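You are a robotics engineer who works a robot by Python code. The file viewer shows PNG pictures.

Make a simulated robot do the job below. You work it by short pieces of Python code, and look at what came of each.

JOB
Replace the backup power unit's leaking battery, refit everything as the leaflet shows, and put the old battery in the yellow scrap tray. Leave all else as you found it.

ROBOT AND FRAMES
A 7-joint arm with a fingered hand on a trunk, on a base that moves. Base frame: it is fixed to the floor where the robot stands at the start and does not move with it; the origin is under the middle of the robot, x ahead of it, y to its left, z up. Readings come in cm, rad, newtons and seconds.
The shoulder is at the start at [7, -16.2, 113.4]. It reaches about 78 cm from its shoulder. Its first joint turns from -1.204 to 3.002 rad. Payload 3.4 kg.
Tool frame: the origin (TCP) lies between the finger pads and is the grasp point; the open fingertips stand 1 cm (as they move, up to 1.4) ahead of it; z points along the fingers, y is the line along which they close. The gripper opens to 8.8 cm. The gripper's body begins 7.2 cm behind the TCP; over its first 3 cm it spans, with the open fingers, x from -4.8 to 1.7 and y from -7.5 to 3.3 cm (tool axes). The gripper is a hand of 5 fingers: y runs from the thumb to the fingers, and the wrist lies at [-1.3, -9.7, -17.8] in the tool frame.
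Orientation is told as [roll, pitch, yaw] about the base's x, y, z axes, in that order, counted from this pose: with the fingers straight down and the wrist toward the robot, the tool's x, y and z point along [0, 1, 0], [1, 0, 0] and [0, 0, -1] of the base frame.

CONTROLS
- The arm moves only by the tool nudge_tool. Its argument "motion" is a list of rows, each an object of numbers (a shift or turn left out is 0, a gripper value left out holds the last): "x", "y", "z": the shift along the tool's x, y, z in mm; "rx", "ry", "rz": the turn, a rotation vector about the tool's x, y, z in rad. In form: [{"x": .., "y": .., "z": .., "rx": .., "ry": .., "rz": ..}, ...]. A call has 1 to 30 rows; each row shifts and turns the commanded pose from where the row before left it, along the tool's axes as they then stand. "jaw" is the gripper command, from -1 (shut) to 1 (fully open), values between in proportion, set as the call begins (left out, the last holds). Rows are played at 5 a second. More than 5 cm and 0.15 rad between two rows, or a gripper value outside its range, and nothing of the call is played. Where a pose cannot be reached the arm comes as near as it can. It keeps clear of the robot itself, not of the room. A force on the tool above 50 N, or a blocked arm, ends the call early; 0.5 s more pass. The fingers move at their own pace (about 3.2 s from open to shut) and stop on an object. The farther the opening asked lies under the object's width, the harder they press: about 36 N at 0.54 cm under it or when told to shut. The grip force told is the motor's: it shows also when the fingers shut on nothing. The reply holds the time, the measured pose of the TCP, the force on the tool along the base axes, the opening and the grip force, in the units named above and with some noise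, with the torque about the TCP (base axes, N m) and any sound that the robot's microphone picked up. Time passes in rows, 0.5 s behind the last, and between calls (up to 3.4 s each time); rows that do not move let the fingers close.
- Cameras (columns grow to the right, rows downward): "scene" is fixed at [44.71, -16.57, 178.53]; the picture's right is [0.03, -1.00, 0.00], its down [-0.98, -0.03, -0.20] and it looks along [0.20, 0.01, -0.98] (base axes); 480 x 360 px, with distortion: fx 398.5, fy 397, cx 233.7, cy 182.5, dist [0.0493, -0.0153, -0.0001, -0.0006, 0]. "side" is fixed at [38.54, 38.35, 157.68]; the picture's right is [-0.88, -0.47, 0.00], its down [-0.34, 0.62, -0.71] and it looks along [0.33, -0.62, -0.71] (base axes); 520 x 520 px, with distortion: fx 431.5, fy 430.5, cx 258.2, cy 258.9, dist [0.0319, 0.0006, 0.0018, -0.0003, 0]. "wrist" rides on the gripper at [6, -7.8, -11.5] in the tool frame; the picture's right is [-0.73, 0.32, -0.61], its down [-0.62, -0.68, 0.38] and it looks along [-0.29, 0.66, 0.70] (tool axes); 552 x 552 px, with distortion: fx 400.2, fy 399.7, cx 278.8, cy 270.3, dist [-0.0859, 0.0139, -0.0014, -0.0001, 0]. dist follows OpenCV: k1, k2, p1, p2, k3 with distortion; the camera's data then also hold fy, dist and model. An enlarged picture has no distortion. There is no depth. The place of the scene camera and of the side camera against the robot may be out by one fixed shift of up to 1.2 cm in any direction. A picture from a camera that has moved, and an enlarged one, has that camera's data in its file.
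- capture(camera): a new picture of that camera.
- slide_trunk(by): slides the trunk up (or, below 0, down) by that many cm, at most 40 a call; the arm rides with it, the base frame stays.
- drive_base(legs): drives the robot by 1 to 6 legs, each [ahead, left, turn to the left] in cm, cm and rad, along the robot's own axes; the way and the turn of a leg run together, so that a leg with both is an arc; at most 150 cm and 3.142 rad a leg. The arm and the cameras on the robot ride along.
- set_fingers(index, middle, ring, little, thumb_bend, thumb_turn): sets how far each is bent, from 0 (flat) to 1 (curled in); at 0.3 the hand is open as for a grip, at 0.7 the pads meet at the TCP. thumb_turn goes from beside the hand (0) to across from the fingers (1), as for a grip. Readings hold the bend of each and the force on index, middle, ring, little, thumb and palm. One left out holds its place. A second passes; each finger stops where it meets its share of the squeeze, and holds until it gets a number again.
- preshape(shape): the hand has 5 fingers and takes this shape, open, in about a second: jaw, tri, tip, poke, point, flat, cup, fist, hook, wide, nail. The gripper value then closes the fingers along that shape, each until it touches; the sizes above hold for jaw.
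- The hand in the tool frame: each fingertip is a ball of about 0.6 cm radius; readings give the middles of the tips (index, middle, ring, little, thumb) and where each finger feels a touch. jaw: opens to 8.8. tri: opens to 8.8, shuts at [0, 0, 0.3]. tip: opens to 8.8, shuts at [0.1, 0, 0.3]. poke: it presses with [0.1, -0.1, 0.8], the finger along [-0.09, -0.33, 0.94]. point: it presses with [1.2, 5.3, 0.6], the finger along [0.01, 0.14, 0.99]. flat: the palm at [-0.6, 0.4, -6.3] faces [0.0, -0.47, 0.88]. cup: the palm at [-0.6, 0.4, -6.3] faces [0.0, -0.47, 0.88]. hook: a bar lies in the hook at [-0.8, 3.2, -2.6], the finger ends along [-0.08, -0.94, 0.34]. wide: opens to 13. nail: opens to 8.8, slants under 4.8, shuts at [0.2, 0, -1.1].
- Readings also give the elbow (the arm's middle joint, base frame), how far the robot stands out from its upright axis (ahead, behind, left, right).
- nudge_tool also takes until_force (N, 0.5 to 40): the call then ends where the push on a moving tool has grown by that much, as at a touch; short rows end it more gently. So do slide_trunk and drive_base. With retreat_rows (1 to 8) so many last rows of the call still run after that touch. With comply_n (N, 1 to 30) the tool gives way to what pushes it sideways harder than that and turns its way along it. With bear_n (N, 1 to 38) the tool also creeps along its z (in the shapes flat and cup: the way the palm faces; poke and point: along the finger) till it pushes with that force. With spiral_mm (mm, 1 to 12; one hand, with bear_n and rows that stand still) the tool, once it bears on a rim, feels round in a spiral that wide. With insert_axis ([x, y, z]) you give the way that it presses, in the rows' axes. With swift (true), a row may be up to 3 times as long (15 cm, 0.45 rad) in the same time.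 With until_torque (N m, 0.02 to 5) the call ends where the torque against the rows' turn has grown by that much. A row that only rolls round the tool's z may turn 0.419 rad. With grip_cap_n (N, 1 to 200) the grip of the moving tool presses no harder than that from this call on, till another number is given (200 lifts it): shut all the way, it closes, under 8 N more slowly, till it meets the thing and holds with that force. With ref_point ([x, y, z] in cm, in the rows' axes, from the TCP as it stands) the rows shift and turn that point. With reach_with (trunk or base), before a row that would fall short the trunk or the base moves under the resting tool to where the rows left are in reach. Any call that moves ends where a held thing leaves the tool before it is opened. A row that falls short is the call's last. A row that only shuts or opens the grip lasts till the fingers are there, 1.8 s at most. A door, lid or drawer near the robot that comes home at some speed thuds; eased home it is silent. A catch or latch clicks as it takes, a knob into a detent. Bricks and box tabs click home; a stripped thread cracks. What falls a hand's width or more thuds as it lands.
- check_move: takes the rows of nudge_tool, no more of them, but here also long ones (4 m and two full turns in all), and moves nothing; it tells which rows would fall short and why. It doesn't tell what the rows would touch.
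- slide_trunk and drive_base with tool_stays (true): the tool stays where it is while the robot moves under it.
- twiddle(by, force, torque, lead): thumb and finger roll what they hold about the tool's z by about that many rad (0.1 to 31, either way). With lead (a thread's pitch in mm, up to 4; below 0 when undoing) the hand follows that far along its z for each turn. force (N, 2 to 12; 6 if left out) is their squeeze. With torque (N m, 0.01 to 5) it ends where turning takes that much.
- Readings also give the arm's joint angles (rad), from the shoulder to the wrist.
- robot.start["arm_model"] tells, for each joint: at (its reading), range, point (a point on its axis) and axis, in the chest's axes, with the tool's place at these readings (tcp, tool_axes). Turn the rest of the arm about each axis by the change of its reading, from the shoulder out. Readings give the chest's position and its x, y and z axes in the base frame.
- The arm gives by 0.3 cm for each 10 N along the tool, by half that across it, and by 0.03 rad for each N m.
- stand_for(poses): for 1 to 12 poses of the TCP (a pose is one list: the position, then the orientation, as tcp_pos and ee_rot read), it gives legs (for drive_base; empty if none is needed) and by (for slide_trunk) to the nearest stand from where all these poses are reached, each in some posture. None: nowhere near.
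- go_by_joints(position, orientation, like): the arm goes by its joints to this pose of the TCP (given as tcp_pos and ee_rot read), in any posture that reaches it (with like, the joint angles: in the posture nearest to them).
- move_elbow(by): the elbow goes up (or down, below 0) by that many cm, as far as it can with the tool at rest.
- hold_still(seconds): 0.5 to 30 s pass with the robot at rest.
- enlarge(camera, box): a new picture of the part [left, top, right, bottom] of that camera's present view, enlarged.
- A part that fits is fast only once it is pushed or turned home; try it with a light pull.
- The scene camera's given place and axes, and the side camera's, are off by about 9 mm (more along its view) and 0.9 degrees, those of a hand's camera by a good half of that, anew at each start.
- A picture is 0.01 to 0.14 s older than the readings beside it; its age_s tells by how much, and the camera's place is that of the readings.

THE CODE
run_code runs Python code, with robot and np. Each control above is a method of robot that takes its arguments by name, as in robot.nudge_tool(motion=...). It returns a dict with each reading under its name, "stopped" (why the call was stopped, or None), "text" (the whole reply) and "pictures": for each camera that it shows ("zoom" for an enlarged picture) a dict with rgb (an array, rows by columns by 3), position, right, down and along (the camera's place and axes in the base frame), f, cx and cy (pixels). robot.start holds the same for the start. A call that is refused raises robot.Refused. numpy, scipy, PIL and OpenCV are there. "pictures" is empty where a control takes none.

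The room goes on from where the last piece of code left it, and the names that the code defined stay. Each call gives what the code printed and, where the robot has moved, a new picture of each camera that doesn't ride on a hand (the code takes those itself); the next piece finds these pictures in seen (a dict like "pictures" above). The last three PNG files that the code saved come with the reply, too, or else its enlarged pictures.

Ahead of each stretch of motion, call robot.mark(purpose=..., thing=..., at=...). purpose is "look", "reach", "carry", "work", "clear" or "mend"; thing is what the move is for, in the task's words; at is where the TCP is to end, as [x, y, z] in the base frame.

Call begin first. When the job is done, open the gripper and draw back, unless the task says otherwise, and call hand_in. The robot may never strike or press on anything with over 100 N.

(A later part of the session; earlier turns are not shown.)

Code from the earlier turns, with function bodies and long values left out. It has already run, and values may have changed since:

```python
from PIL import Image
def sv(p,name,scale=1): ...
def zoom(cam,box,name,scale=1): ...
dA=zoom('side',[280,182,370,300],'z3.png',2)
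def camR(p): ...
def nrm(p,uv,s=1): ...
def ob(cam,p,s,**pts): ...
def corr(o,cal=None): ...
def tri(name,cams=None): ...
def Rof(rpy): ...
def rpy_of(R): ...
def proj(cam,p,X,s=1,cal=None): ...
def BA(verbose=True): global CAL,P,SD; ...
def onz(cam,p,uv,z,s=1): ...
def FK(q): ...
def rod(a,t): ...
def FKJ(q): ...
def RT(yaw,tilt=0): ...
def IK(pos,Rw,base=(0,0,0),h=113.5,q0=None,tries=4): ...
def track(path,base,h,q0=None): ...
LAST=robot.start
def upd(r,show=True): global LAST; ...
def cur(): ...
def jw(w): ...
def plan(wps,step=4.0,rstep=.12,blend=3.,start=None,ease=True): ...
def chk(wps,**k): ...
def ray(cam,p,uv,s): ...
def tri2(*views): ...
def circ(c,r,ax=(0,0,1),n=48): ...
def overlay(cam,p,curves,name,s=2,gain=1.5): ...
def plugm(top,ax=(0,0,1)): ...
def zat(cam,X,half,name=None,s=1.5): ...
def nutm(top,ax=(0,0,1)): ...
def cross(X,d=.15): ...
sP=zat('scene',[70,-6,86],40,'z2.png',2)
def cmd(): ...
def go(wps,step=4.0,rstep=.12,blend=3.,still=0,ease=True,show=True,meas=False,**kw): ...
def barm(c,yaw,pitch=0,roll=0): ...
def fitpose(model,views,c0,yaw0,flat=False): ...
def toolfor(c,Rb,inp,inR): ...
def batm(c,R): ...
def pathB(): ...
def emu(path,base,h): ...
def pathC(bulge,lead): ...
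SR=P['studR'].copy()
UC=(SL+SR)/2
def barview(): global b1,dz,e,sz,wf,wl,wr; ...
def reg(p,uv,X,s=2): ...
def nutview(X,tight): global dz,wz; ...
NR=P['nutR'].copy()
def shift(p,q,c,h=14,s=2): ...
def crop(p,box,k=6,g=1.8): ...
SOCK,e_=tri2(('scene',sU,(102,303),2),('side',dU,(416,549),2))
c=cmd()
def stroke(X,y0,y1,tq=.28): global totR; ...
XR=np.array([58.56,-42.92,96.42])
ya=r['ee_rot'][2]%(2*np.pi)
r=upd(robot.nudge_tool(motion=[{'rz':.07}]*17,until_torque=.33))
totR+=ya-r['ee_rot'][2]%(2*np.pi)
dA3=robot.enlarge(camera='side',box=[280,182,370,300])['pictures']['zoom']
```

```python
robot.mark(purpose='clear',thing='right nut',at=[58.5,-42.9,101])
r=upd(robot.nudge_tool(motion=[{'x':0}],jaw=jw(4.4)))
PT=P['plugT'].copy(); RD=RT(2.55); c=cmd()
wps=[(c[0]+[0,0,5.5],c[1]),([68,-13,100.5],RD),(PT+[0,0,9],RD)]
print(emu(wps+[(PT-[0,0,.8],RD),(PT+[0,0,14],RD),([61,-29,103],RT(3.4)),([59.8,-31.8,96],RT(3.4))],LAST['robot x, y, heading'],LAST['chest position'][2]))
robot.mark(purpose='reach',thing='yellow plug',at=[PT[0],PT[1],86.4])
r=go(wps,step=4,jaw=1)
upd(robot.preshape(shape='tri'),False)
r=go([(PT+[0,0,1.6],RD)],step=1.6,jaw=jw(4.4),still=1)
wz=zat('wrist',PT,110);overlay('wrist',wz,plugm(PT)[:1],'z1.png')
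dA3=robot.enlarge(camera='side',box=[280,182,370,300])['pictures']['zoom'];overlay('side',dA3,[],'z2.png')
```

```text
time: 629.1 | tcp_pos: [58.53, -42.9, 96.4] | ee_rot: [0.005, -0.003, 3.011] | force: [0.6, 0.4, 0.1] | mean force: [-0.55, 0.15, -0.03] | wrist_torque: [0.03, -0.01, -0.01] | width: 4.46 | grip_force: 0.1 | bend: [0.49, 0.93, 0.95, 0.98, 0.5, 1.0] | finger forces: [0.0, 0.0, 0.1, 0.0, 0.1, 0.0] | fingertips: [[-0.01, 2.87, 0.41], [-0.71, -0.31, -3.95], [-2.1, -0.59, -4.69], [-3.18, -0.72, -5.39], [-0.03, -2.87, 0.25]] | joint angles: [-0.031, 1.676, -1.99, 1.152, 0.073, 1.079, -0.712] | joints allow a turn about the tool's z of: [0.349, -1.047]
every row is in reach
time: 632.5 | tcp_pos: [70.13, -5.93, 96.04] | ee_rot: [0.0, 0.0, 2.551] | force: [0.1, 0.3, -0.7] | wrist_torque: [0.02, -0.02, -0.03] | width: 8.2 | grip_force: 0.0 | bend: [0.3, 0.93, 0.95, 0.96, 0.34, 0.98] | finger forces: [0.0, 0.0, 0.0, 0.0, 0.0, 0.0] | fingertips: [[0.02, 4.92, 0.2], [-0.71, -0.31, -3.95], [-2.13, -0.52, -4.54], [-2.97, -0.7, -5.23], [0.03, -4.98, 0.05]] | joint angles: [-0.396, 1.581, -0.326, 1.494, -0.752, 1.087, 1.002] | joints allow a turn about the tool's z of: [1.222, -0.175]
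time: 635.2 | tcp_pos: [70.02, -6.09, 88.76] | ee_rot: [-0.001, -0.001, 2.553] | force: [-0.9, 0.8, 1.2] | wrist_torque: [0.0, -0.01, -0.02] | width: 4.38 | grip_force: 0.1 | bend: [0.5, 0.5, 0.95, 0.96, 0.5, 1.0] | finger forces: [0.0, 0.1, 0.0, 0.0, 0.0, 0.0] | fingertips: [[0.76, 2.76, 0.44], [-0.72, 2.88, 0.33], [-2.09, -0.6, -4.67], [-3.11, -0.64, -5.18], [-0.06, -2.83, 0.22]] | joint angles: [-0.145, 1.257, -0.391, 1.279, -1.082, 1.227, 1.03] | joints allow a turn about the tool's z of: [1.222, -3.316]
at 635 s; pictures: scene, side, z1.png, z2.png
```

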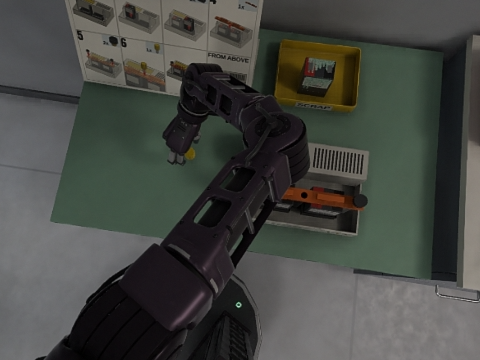

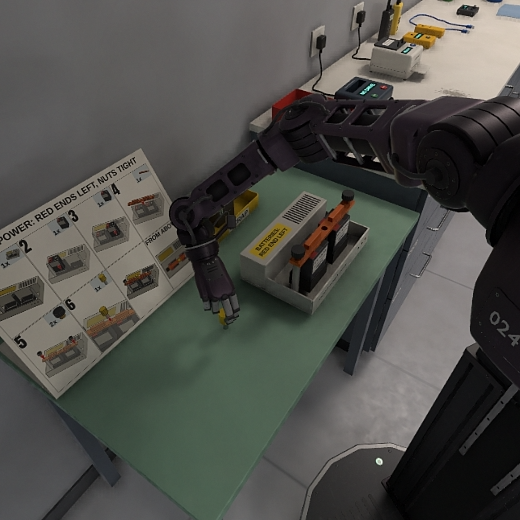

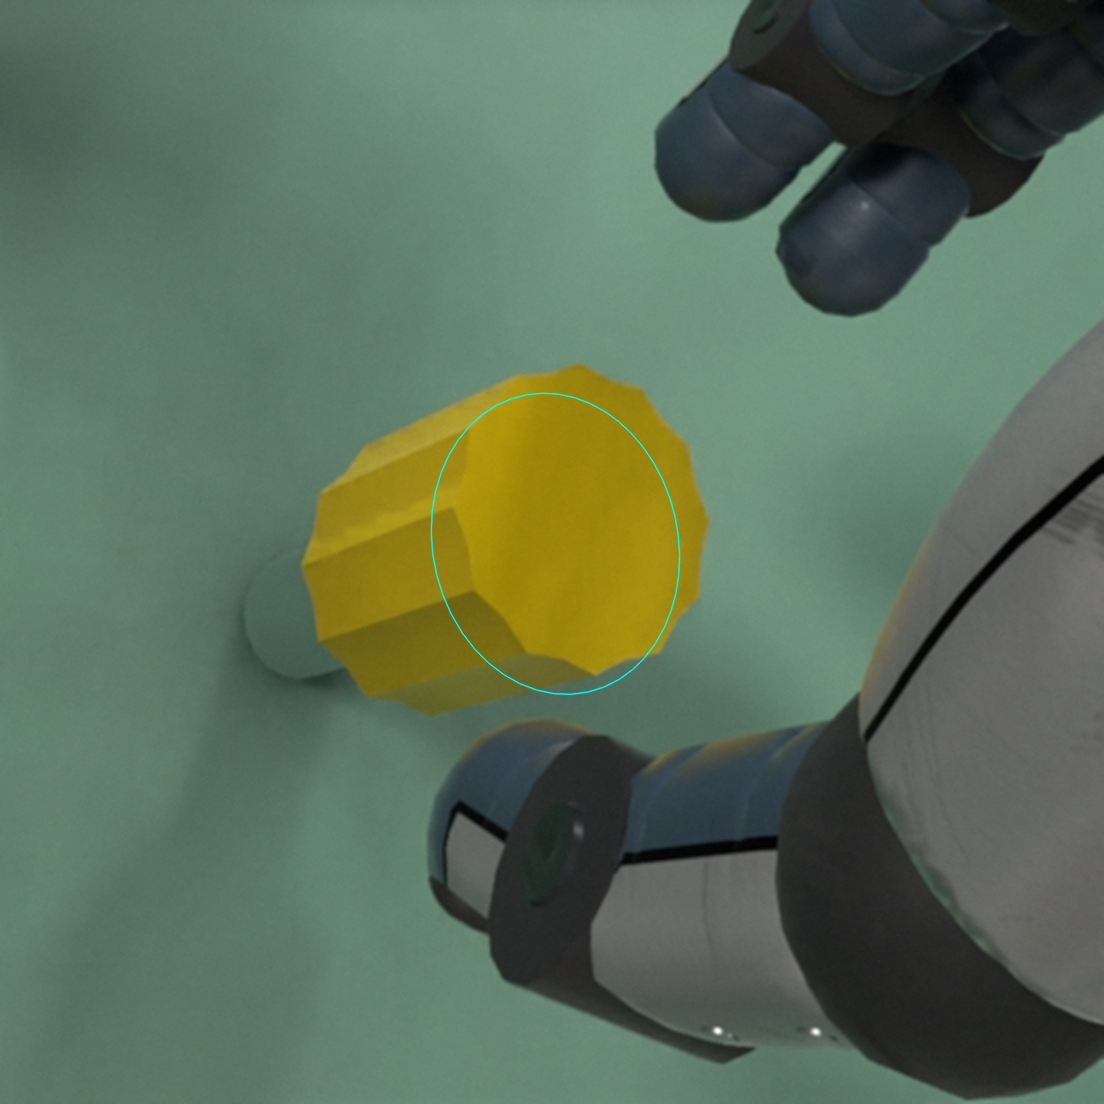

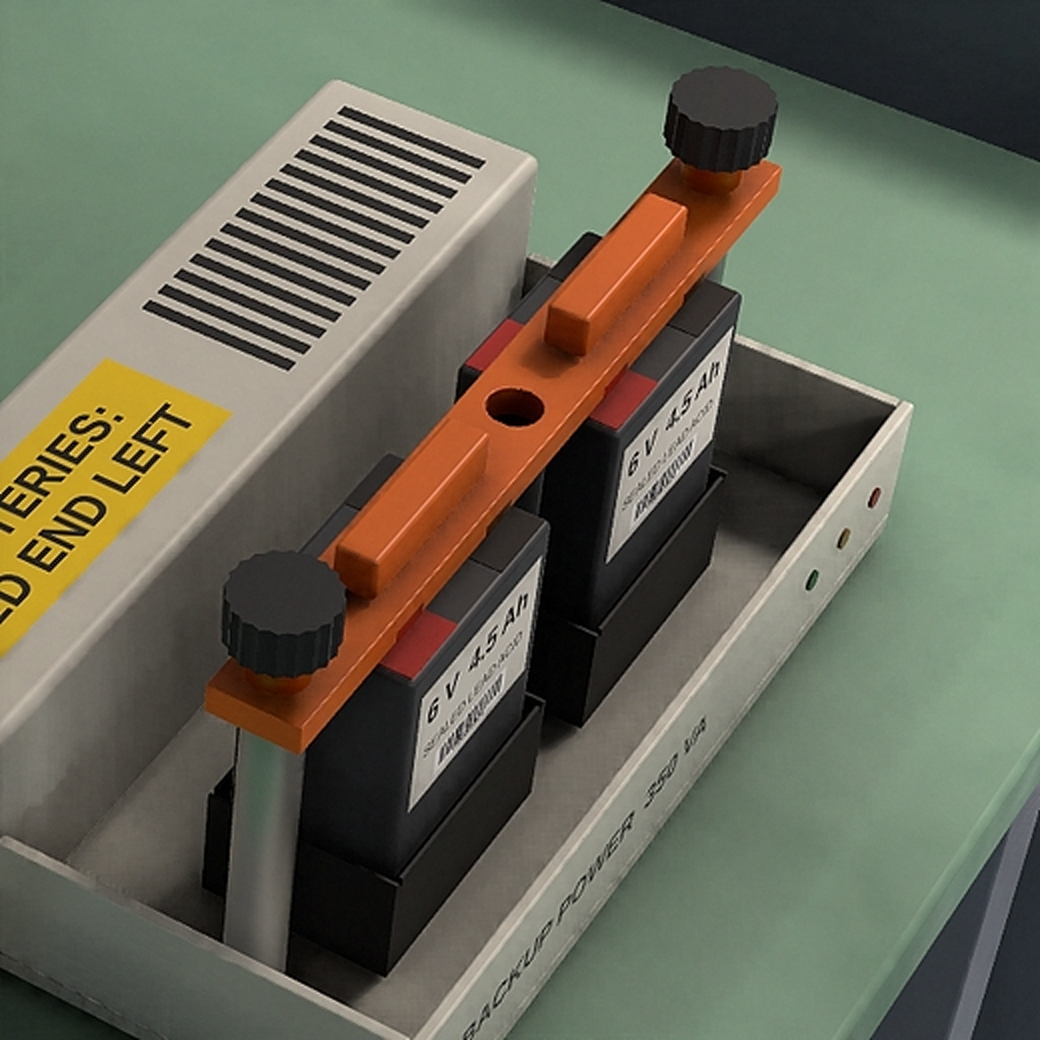

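```python
for z in (87.05,87.15,87.25): print(onz('wrist',wz,(579,519),z,2))
sP2=zat('scene',[70,-6,86],40); print(sP2['cx'],sP['cx'],sP2['cy'],sP['cy'],shift(sP,sP2,(520,400),16))
print(shift(dA,dA3,(722,115),30),shift(dA,dA3,(284,605),30))
pt=onz('wrist',wz,(579,519),87.2,2)
c=cmd(); off=cur()[0]-c[0]
r=go([(np.r_[pt[:2],86.4]-off*.4,RD)],step=1.2,jaw=jw(3.6),still=1)
T,R=cur()
wz=robot.enlarge(camera='wrist',box=[170,290,350,470])['pictures']['zoom'];overlay('wrist',wz,plugm(np.r_[T[:2],87.2])[:1],'z1.png',1.5)
```

```text
[69.941 -5.894 87.05 ]
[69.959 -5.963 87.15 ]
[69.977 -6.032 87.25 ]
511.7 505.5 355.3 355.3 (array([6.4, 0.4]), 0.61)
(array([0., 0.]), 0.92) (array([0.4, 0. ]), 0.85)
time: 636.7 | tcp_pos: [69.84, -5.96, 86.48] | ee_rot: [-0.001, 0.0, 2.551] | force: [0.3, 0.8, 0.6] | wrist_torque: [-0.03, 0.01, -0.02] | width: 3.65 | grip_force: 0.0 | bend: [0.54, 0.54, 0.95, 0.96, 0.52, 1.0] | finger forces: [0.0, 0.1, 0.0, 0.0, 0.0, 0.1] | fingertips: [[0.63, 2.41, 0.28], [-0.67, 2.38, 0.28], [-2.1, -0.6, -4.57], [-3.06, -0.71, -5.13], [0.02, -2.5, 0.23]] | joint angles: [-0.087, 1.185, -0.426, 1.199, -1.133, 1.241, 0.998] | joints allow a turn about the tool's z of: [2.967, -3.316]
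at 637 s; pictures: scene, side, z1.png
```

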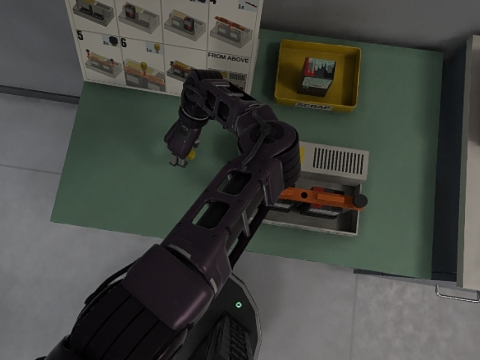

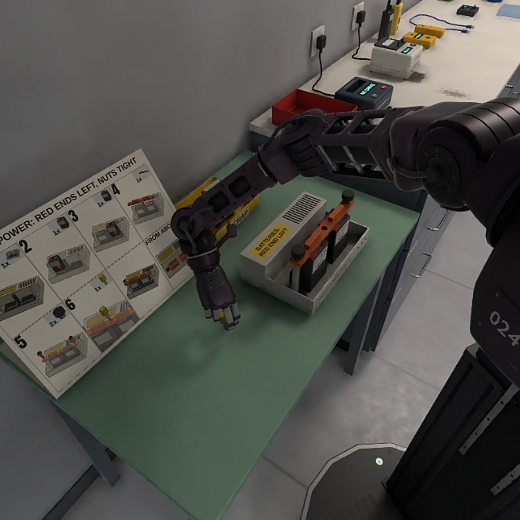

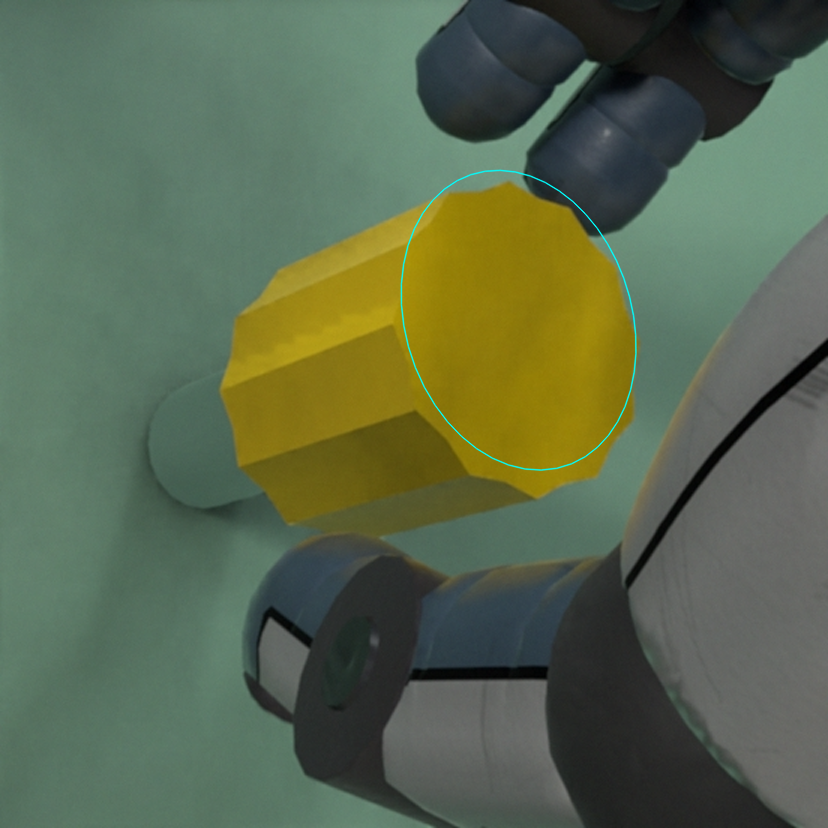

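```python
r=upd(robot.nudge_tool(motion=[{'y':-1.8,'z':1.0}],jaw=jw(3.0)))
r=upd(robot.nudge_tool(motion=[{'x':0}],jaw=-1,grip_cap_n=20))
assert r['finger forces'][4]>5 and r['width']>1.4
PG=cur(); RE=RT(3.45)
robot.mark(purpose='carry',thing='yellow plug',at=[59.77,-31.83,96.0])
c=cmd()
r=go([(c[0]+[0,0,8],RD),([67,-14,103.5],RT(2.8)),([60.3,-29,103.5],RT(3.35)),([59.8,-31.85,102],RE),([59.8,-31.85,99.2],RE)],step=3.5,blend=2.5,still=2)
T,R=cur(); pt=T+R@np.array([0,0,-.85])
wz=zat('wrist',T-[0,0,2],100);overlay('wrist',wz,plugm(pt)[::2]+[circ(np.r_[SOCK[:2],94.1]+[-.09,-.09,0],.72)],'z1.png')
dz=zat('side',UC+[0,0,2],43);overlay('side',dz,plugm(pt)[::2]+[circ(np.r_[SOCK[:2],94.1]+[-.09,-.09,0],.72)],'z2.png',4,2);Image.open('z2.png').crop((650,550,1450,1450)).save('z2.png')
```

```text
time: 637.4 | tcp_pos: [70.1, -6.06, 86.32] | ee_rot: [-0.001, -0.001, 2.551] | force: [0.1, 0.1, 0.2] | wrist_torque: [-0.02, 0.02, -0.01] | width: 2.85 | grip_force: 0.0 | bend: [0.58, 0.59, 0.96, 0.97, 0.59, 1.0] | finger forces: [0.1, 0.0, 0.0, 0.1, 0.1, 0.1] | fingertips: [[0.72, 1.9, 0.38], [-0.67, 1.9, 0.15], [-2.1, -0.64, -4.73], [-3.06, -0.62, -5.32], [0.16, -1.64, 0.13]] | joint angles: [-0.075, 1.178, -0.429, 1.182, -1.138, 1.25, 0.991] | joints allow a turn about the tool's z of: [2.967, -3.316]
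time: 638.8 | tcp_pos: [70.1, -6.04, 86.37] | ee_rot: [-0.001, 0.0, 2.551] | force: [0.1, -0.3, 0.5] | mean force: [-0.4, 0.13, 0.16] | wrist_torque: [-0.01, 0.0, 0.0] | width: 1.52 | grip_force: 20.5 | bend: [0.63, 0.63, 0.99, 1.0, 0.62, 1.0] | finger forces: [8.4, 9.0, 0.1, 0.0, 18.5, 0.0] | fingertips: [[0.9, 1.34, 0.28], [-0.92, 1.41, 0.37], [-2.18, -0.59, -5.08], [-2.98, -0.74, -5.64], [0.04, -1.58, 0.12]] | touch: [[0.69, 1.11, 0.26], [-0.79, 1.13, 0.19], -, -, [-0.01, -1.12, 0.22]] | joint angles: [-0.075, 1.18, -0.429, 1.185, -1.138, 1.25, 0.993] | joints allow a turn about the tool's z of: [2.967, -3.316]
time: 642.5 | tcp_pos: [59.8, -31.66, 99.4] | ee_rot: [0.002, -0.001, -2.83] | force: [-0.4, -0.4, 0.2] | mean force: [-0.4, 0.12, -0.05] | wrist_torque: [-0.04, 0.02, -0.03] | width: 1.46 | grip_force: 20.2 | bend: [0.63, 0.63, 1.0, 1.0, 0.62, 1.0] | finger forces: [10.2, 10.0, 0.0, 0.0, 19.1, 0.0] | fingertips: [[0.77, 1.29, 0.36], [-0.92, 1.41, 0.37], [-2.1, -0.42, -5.44], [-3.08, -0.54, -5.85], [0.04, -1.58, 0.12]] | touch: [[0.65, 1.11, 0.39], [-0.72, 1.13, 0.24], -, -, [0.01, -1.2, 0.24]] | joint angles: [-0.154, 1.977, -1.431, 1.77, -0.689, 0.773, -0.241] | joints allow a turn about the tool's z of: [4.014, -1.571]
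at 643 s; pictures: scene, side, z1.png, z2.png
```

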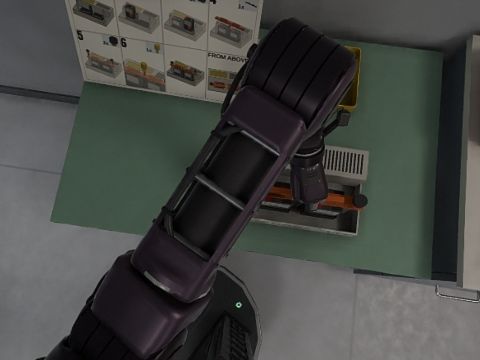

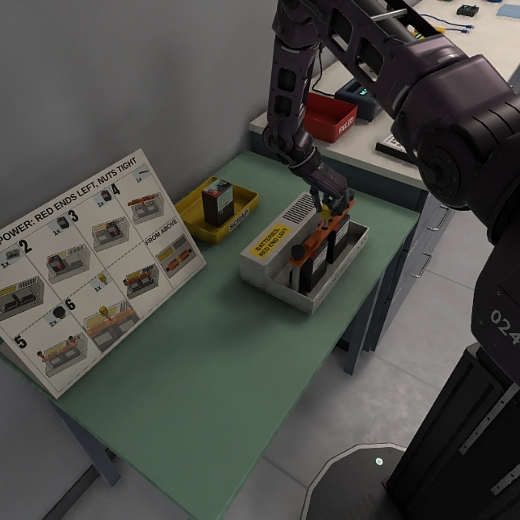

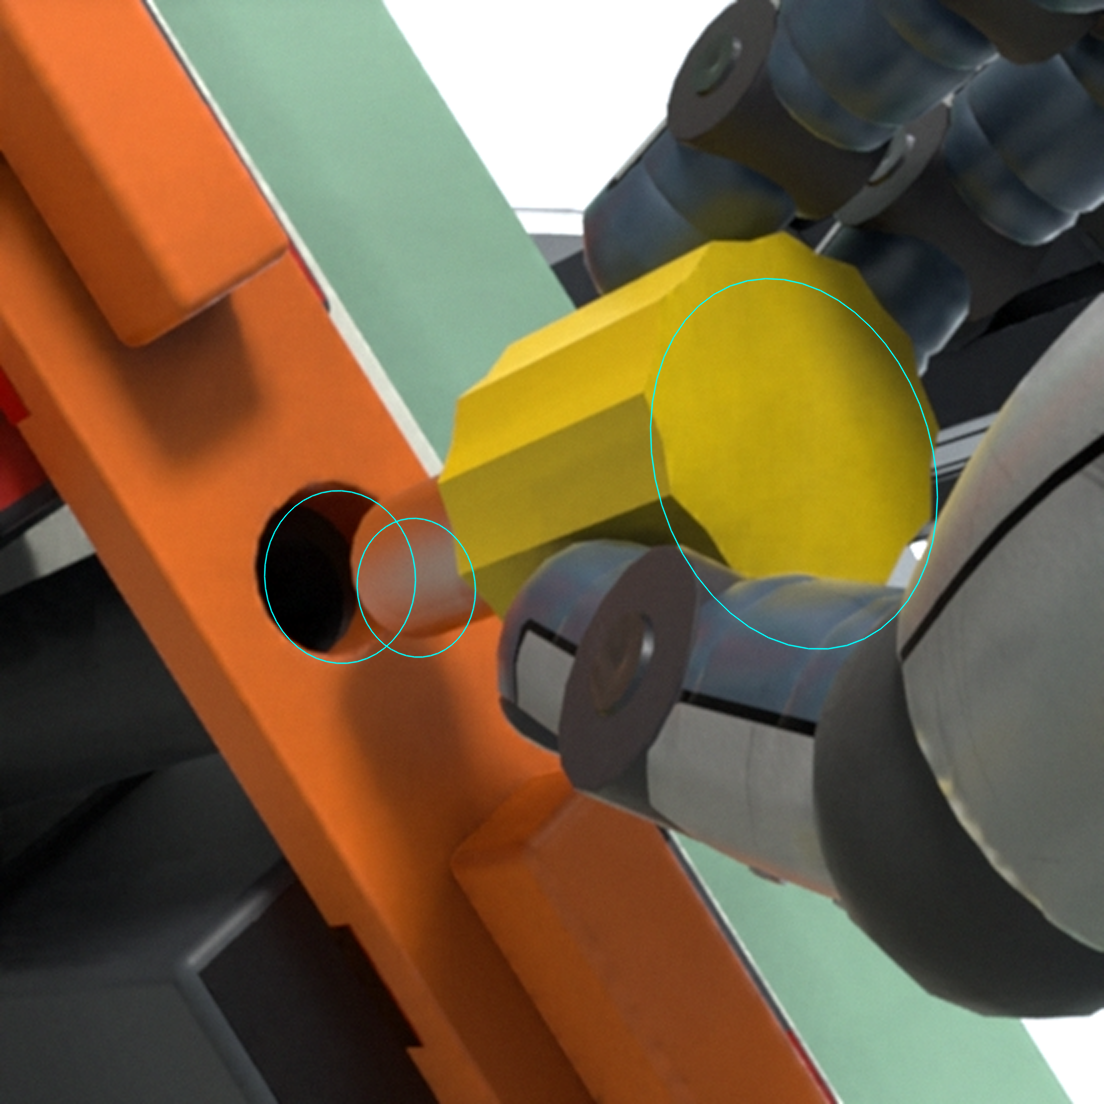

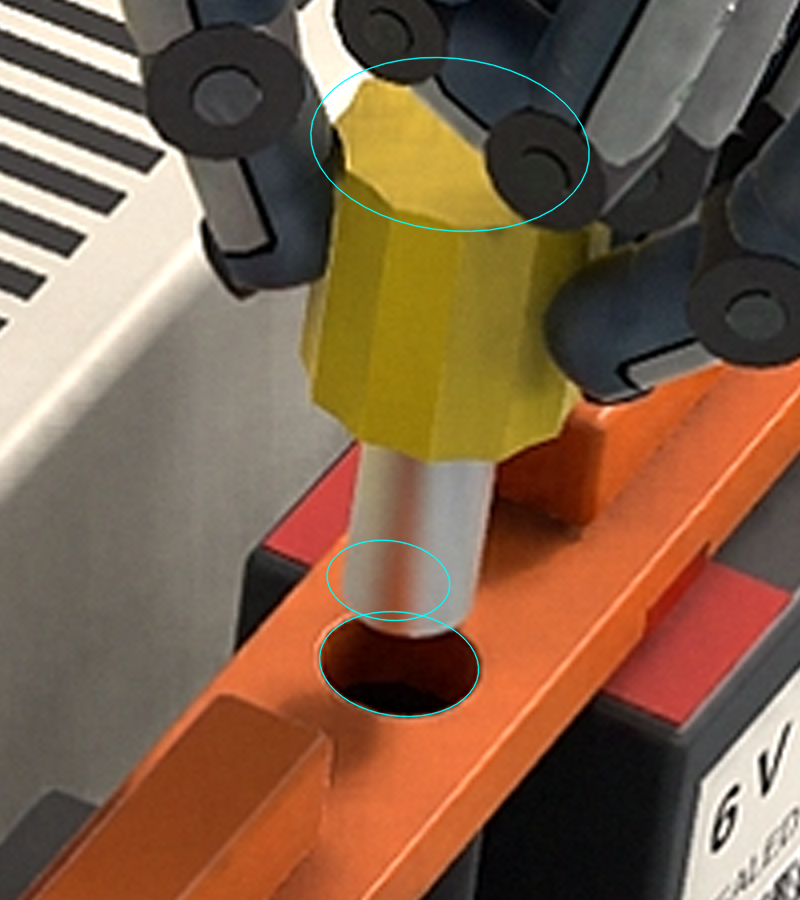

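```python
HC=np.r_[SOCK[:2],94.1]+[-.09,-.09,0]
wq=reg(wz,(331,568),HC)
pb_,e1=tri2(('wrist',wq,(415,560),2),('side',dz,(650+407,550+593),4))
pt_,e2=tri2(('wrist',wq,(790,421),2),('side',dz,(650+470,550+142),4))
print(pb_,e1,pt_,e2,pt_-pb_,'sock',SOCK,'hole',HC,cur()[0],cmd()[0])
ax=pt_-pb_; m=[circ(pt_,1.2,ax),circ(pt_-ax*2.6/5,1.2,ax),circ(pb_,.6,ax)]
overlay('wrist',wq,m+[circ(HC,.72)],'z1.png',1.5)
overlay('side',dz,m,'z2.png',4,2);Image.open('z2.png').crop((650,550,1450,1450)).save('z2.png')
```

```text
shift [-0.018  0.102  0.031]
[ 59.596 -31.685  95.157] [0.014 0.014] [ 59.643 -31.756 100.25 ] [0.001 0.001] [ 0.047 -0.071  5.093] sock [ 59.76  -31.828  93.184] hole [ 59.67  -31.918  94.1  ] [ 59.8  -31.66  99.4 ] [ 59.752 -31.838  99.212]
at 643 s; pictures: scene, side, z1.png, z2.png
```

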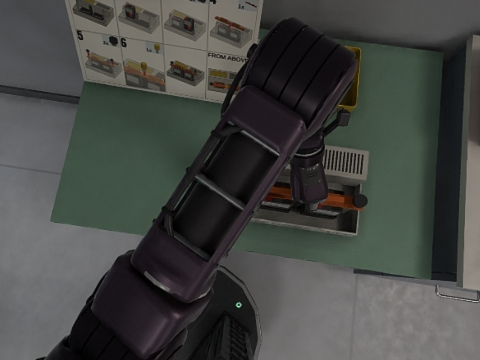

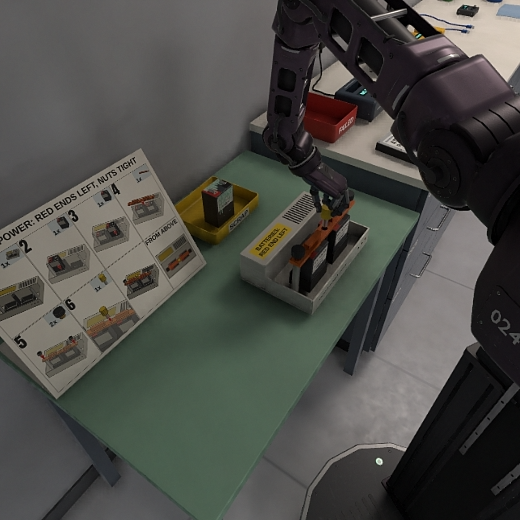

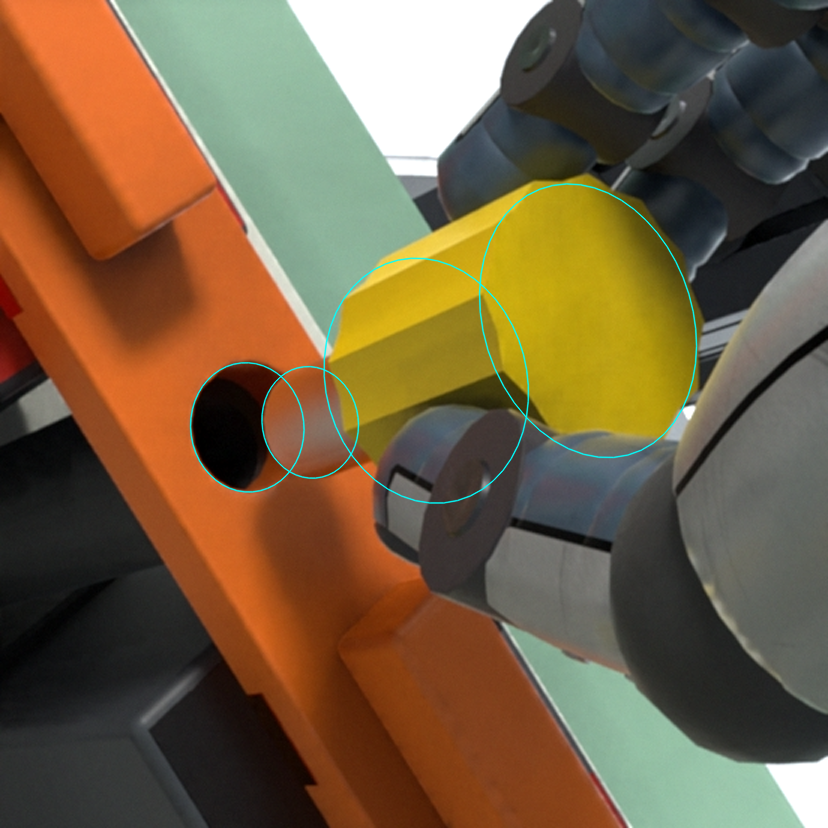

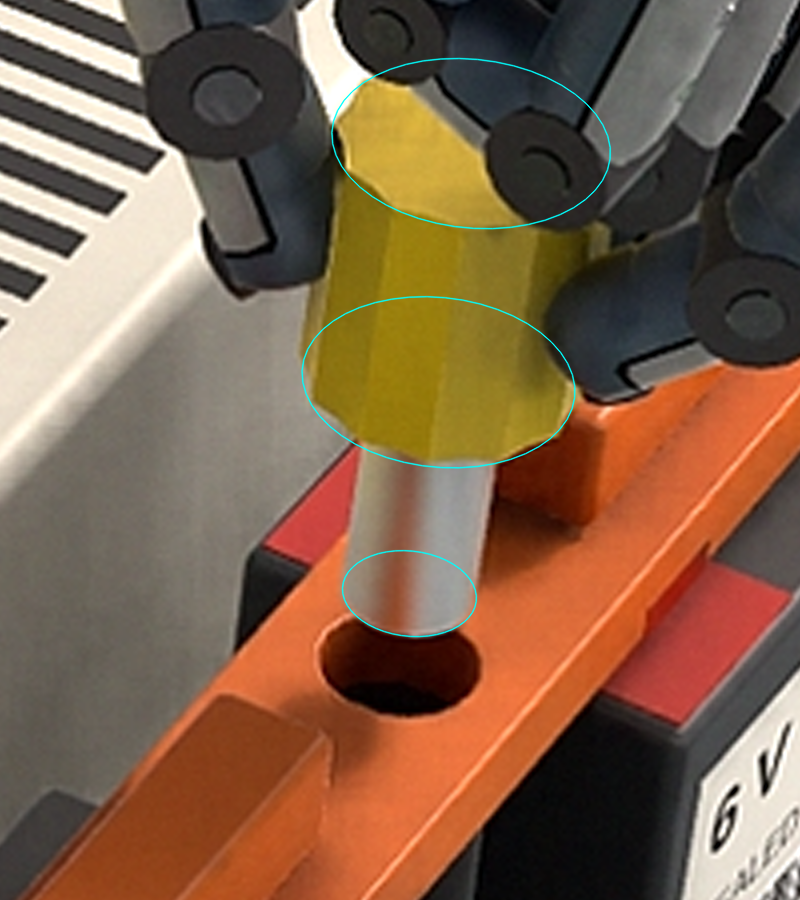

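```python
T0,Rr=cur(); pbin=Rr.T@(pb_-T0); c=cmd()
r=go([(c[0]+[.09,-.17,-.3],c[1]),(c[0]+[.09,-.17,-.7],c[1])],step=.2,blend=.05,ease=False,until_force=3)
T,R=cur(); pb2=T+R@pbin; print(pb2,HC)
def plugview():
    global wz,dz
    T,R=cur(); pb2=T+R@pbin
    wz=zat('wrist',T-[0,0,1.5],100);overlay('wrist',wz,[],'z1.png',1.5)
    dz=zat('side',UC+[0,0,2],43);overlay('side',dz,[circ(P['pin'],1.2)],'z2.png',4,2);Image.open('z2.png').crop((650,550,1450,1450)).save('z2.png')
plugview()
```

```text
time: 643.7 | tcp_pos: [59.87, -31.9, 98.65] | ee_rot: [0.002, -0.001, -2.83] | force: [0.4, -0.2, -1.1] | wrist_torque: [-0.03, 0.02, -0.02] | width: 1.45 | grip_force: 20.2 | bend: [0.63, 0.62, 1.0, 1.0, 0.62, 1.0] | finger forces: [12.9, 13.1, 0.0, 0.0, 20.6, 0.0] | fingertips: [[0.77, 1.29, 0.36], [-0.67, 1.36, 0.25], [-2.1, -0.42, -5.44], [-3.08, -0.54, -5.85], [0.04, -1.58, 0.12]] | touch: [[0.61, 1.15, 0.35], [-0.66, 1.17, 0.4], -, -, [-0.15, -1.18, 0.19]] | joint angles: [-0.155, 1.953, -1.428, 1.744, -0.693, 0.775, -0.241] | joints allow a turn about the tool's z of: [4.014, -1.571]
[ 59.666 -31.925  94.407] [ 59.67  -31.918  94.1  ]
at 644 s; pictures: scene, side, z1.png, z2.png
```

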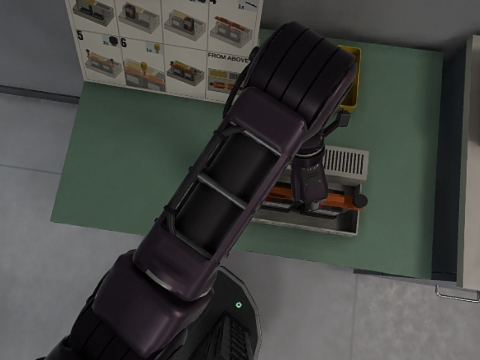

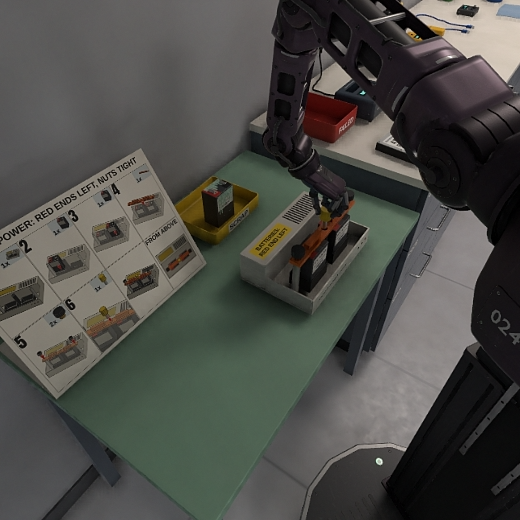

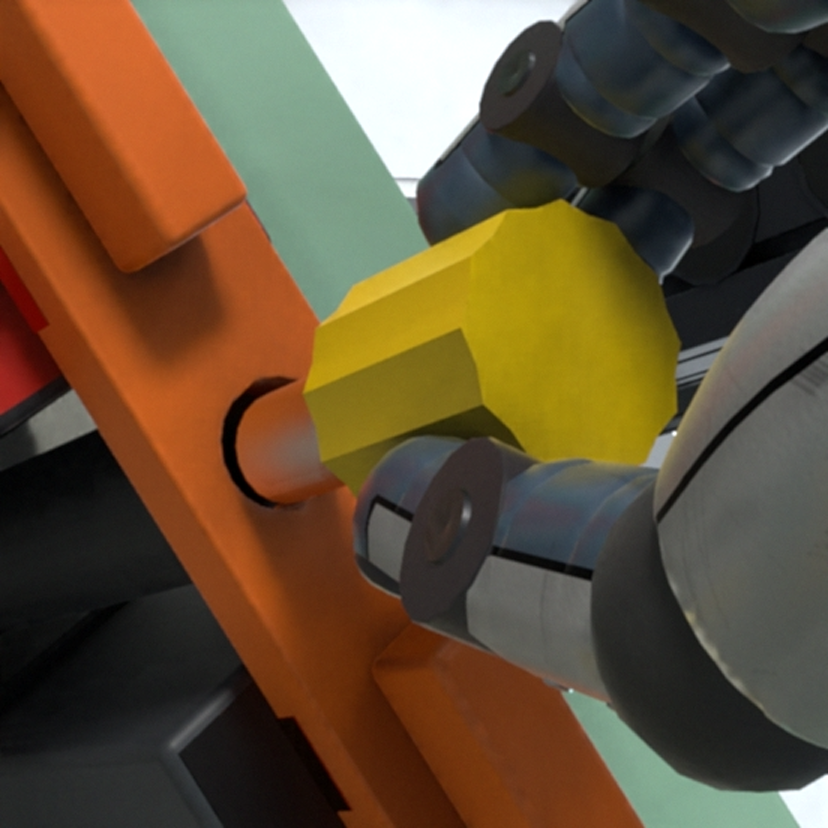

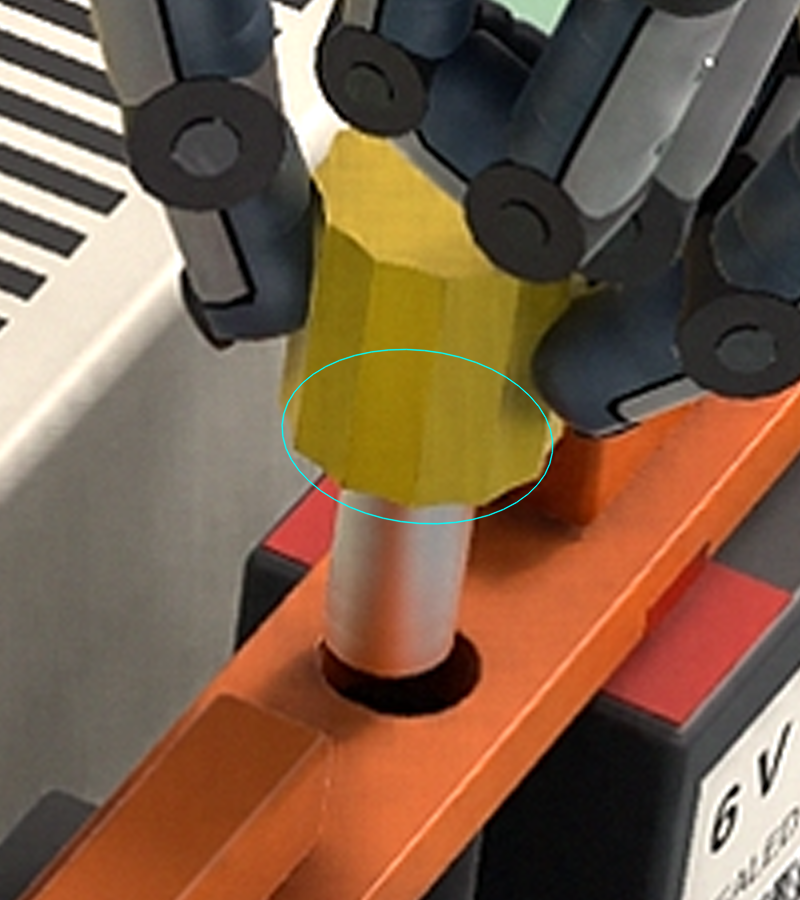

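```python
wq=reg(wz,(279,442),HC,1.5)
pb_,e1=tri2(('wrist',wq,(284.5,446),1.5),('side',dz,(650+389,550+634),4)); print(pb_,e1)
T0,Rr=cur(); pbin=Rr.T@(pb_-T0); c=cmd()
d1_=np.r_[(HC+[.02,.02,0]-pb_)[:2],0]; d2_=np.r_[(SOCK-pb_)[:2],0]; print(d1_,d2_)
r=go([(c[0]+d1_+[0,0,-.05],c[1]),(c[0]+d1_+[0,0,-.5],c[1]),(c[0]+d2_+[0,0,-.85],c[1]),(c[0]+d2_+[0,0,-2.2],c[1])],step=.1,blend=.02,ease=False,until_force=5)
T,R=cur(); pb2=T+R@pbin; print(pb2)
plugview()
```

```text
shift [ 0.043  0.021 -0.019]
[ 59.8   -31.915  94.394] [0.008 0.008]
[-0.11   0.018  0.   ] [-0.04   0.088  0.   ]
time: 648.5 | tcp_pos: [59.83, -31.9, 96.38] | ee_rot: [0.002, -0.001, -2.83] | force: [0.5, 0.0, 0.7] | wrist_torque: [0.01, -0.01, 0.01] | width: 1.62 | grip_force: 14.0 | bend: [0.63, 0.63, 1.0, 1.0, 0.61, 1.0] | finger forces: [9.1, 7.8, 0.1, 0.0, 14.3, 0.0] | fingertips: [[0.77, 1.32, 0.29], [-0.75, 1.4, 0.29], [-2.1, -0.42, -5.44], [-3.08, -0.54, -5.85], [0.08, -1.65, 0.22]] | touch: [[0.63, 1.09, 0.28], [-0.59, 1.08, 0.39], -, -, [0.02, -1.25, 0.17]] | joint angles: [-0.171, 1.887, -1.41, 1.7, -0.716, 0.761, -0.215] | joints allow a turn about the tool's z of: [4.014, -1.571]
[ 59.76  -31.915  92.124]
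at 649 s; pictures: scene, side, z1.png, z2.png
```

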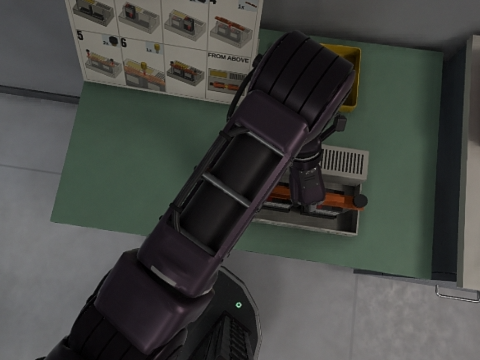

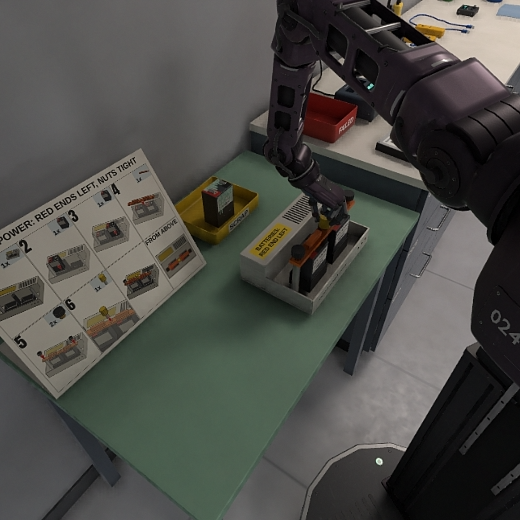

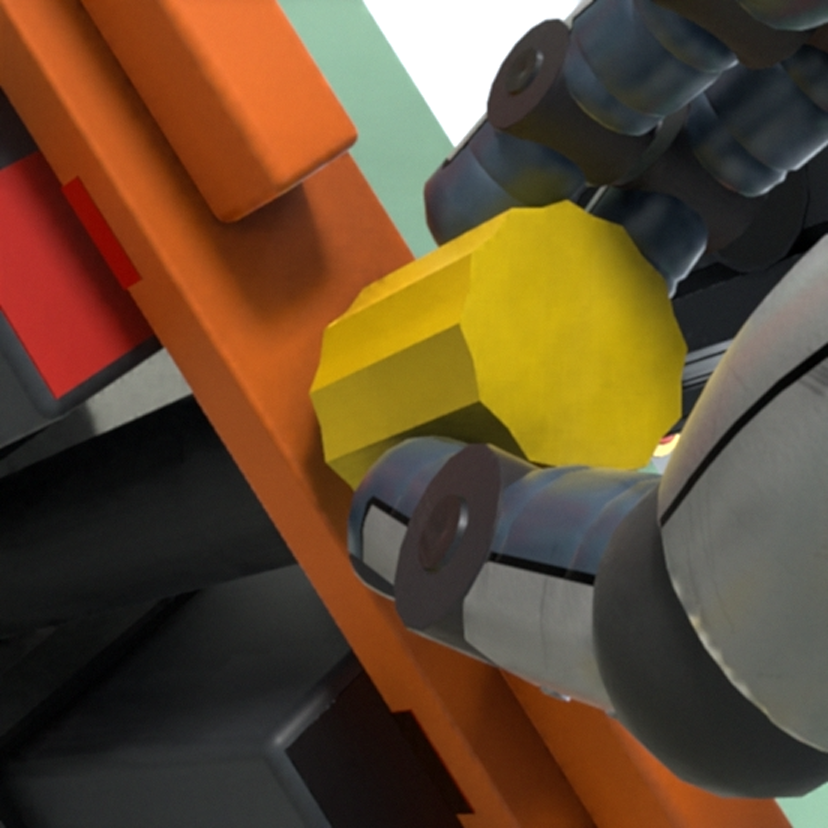

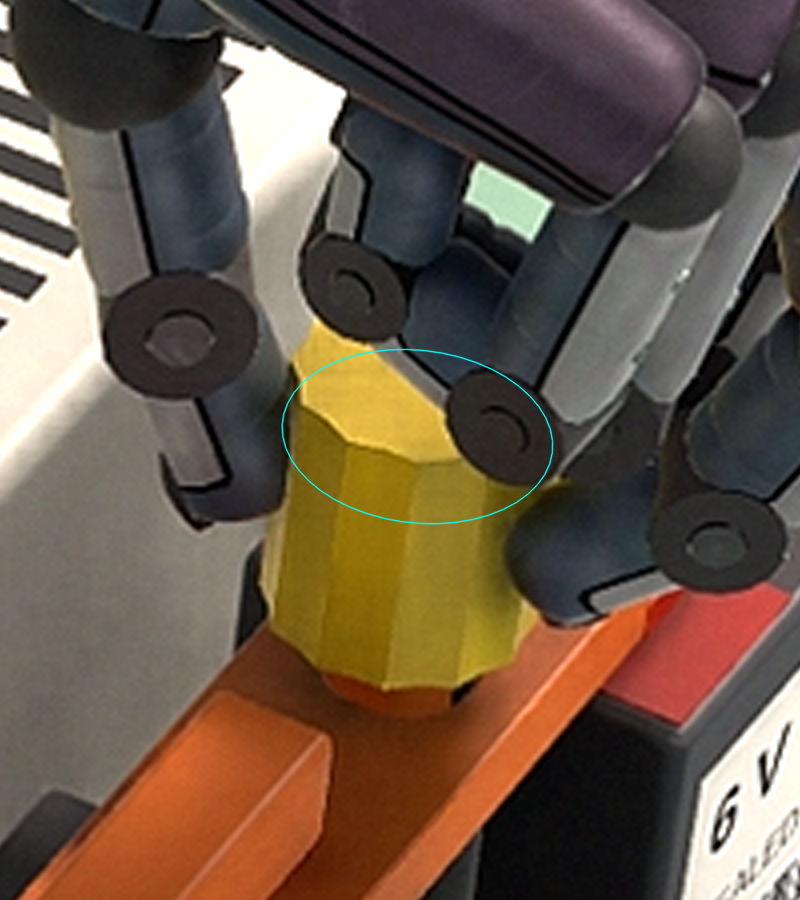

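```python
robot.mark(purpose='work',thing='yellow plug',at=[59.8,-31.85,95.7])
r=upd(robot.nudge_tool(motion=[{'z':1.0}]*4+[{'z':.7}]*14,until_force=17,grip_cap_n=28))
plugview()
```

```text
time: 652.2 | tcp_pos: [60.07, -32.15, 95.8] | ee_rot: [0.008, 0.0, -2.824] | force: [-0.3, 0.2, 3.1] | wrist_torque: [0.04, -0.05, 0.08] | width: 1.42 | grip_force: 27.6 | bend: [0.64, 0.63, 1.0, 1.0, 0.61, 1.0] | finger forces: [24.6, 20.8, 0.0, 0.0, 26.1, 0.0] | fingertips: [[0.39, 1.24, 0.28], [-1.17, 1.36, 0.29], [-2.1, -0.42, -5.44], [-3.08, -0.54, -5.85], [-0.3, -1.46, 0.21]] | touch: [[0.24, 1.14, 0.35], [-0.9, 1.21, 0.31], -, -, [-0.18, -1.21, 0.18]] | joint angles: [-0.178, 1.866, -1.403, 1.677, -0.728, 0.759, -0.211] | joints allow a turn about the tool's z of: [4.014, -1.571] | heard: snap | stopped in row 16: the force on the tool changed by as much as was asked; the commanded pose now lies on the row's line, as far along as the tool got
at 652 s; pictures: scene, side, z1.png, z2.png
```

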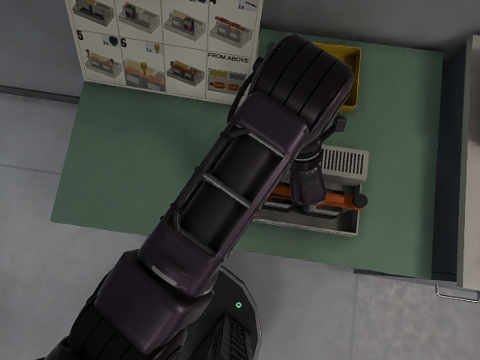

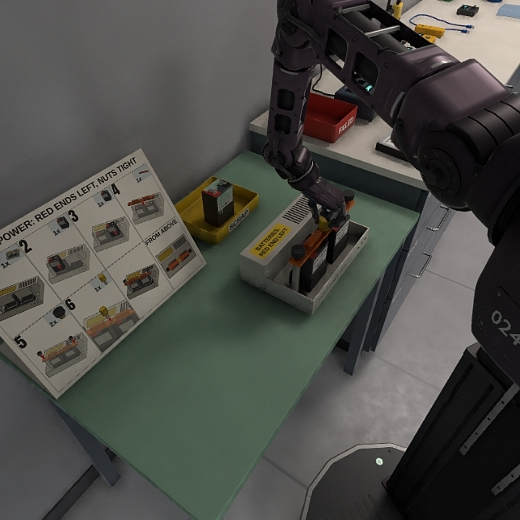

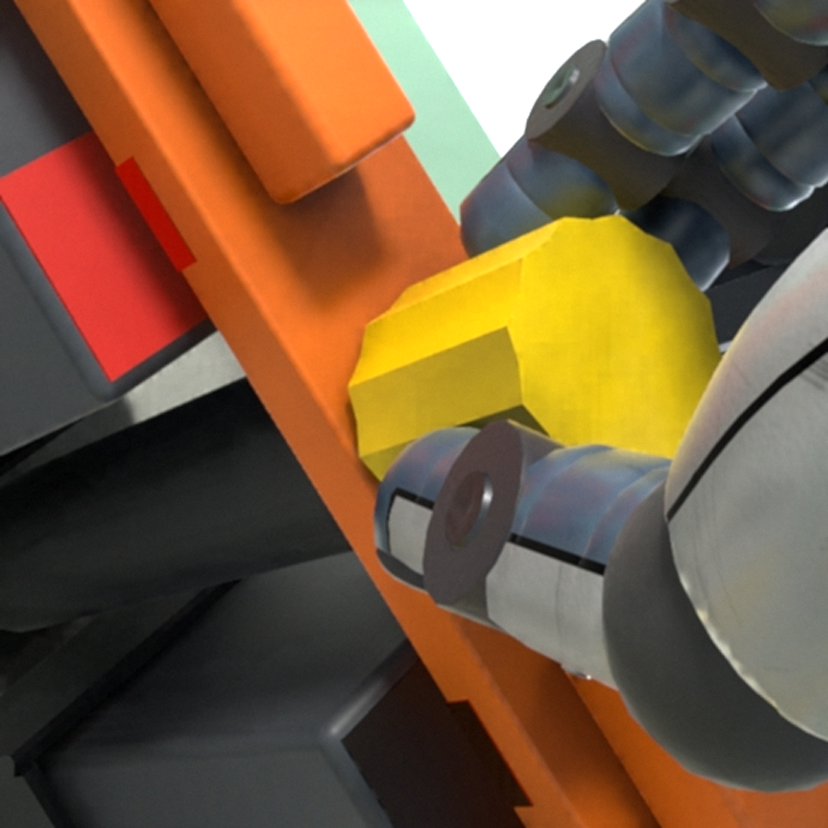

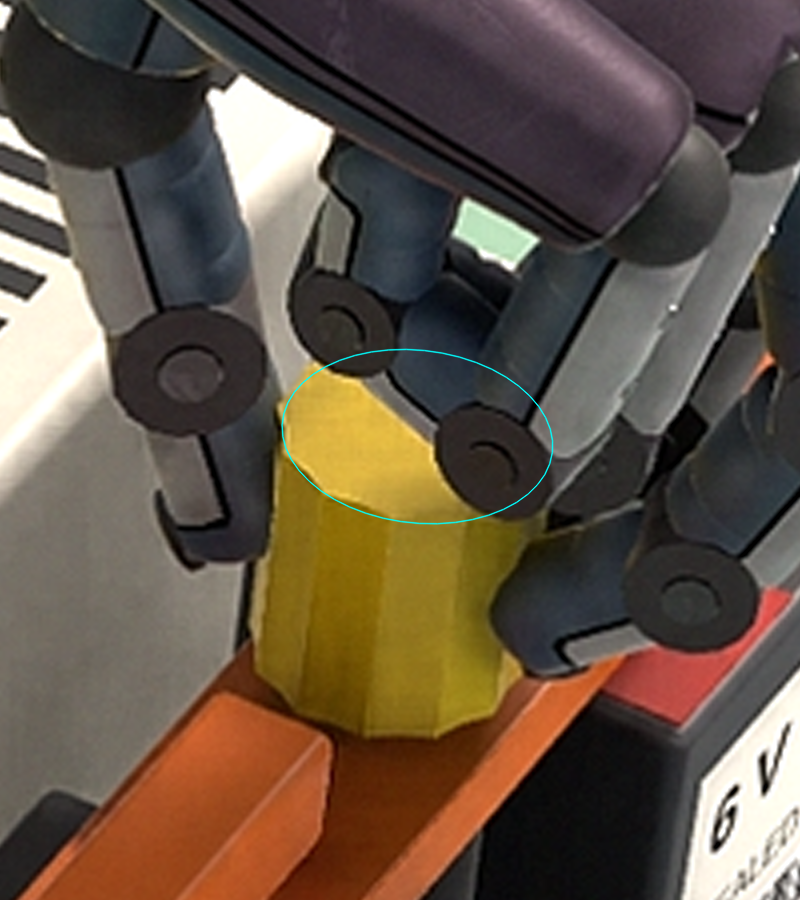

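```python
print(cur()); print(cmd())
r=robot.enlarge(camera='side',box=[280,182,370,300])
print(r['text'])
```

```text
(array([ 60.07, -32.15,  95.8 ]), array([[ 0.312, -0.95 ,  0.002],
       [-0.95 , -0.312, -0.008],
       [ 0.008, -0.   , -1.   ]]))
(array([ 60.027, -32.198,  95.73 ]), array([[ 0.309, -0.951,  0.003],
       [-0.951, -0.309, -0.009],
       [ 0.009, -0.   , -1.   ]]))
4.40 times; it has an f, cx and cy of its own
at 652 s; pictures: scene, side, 877_zoom.png
```

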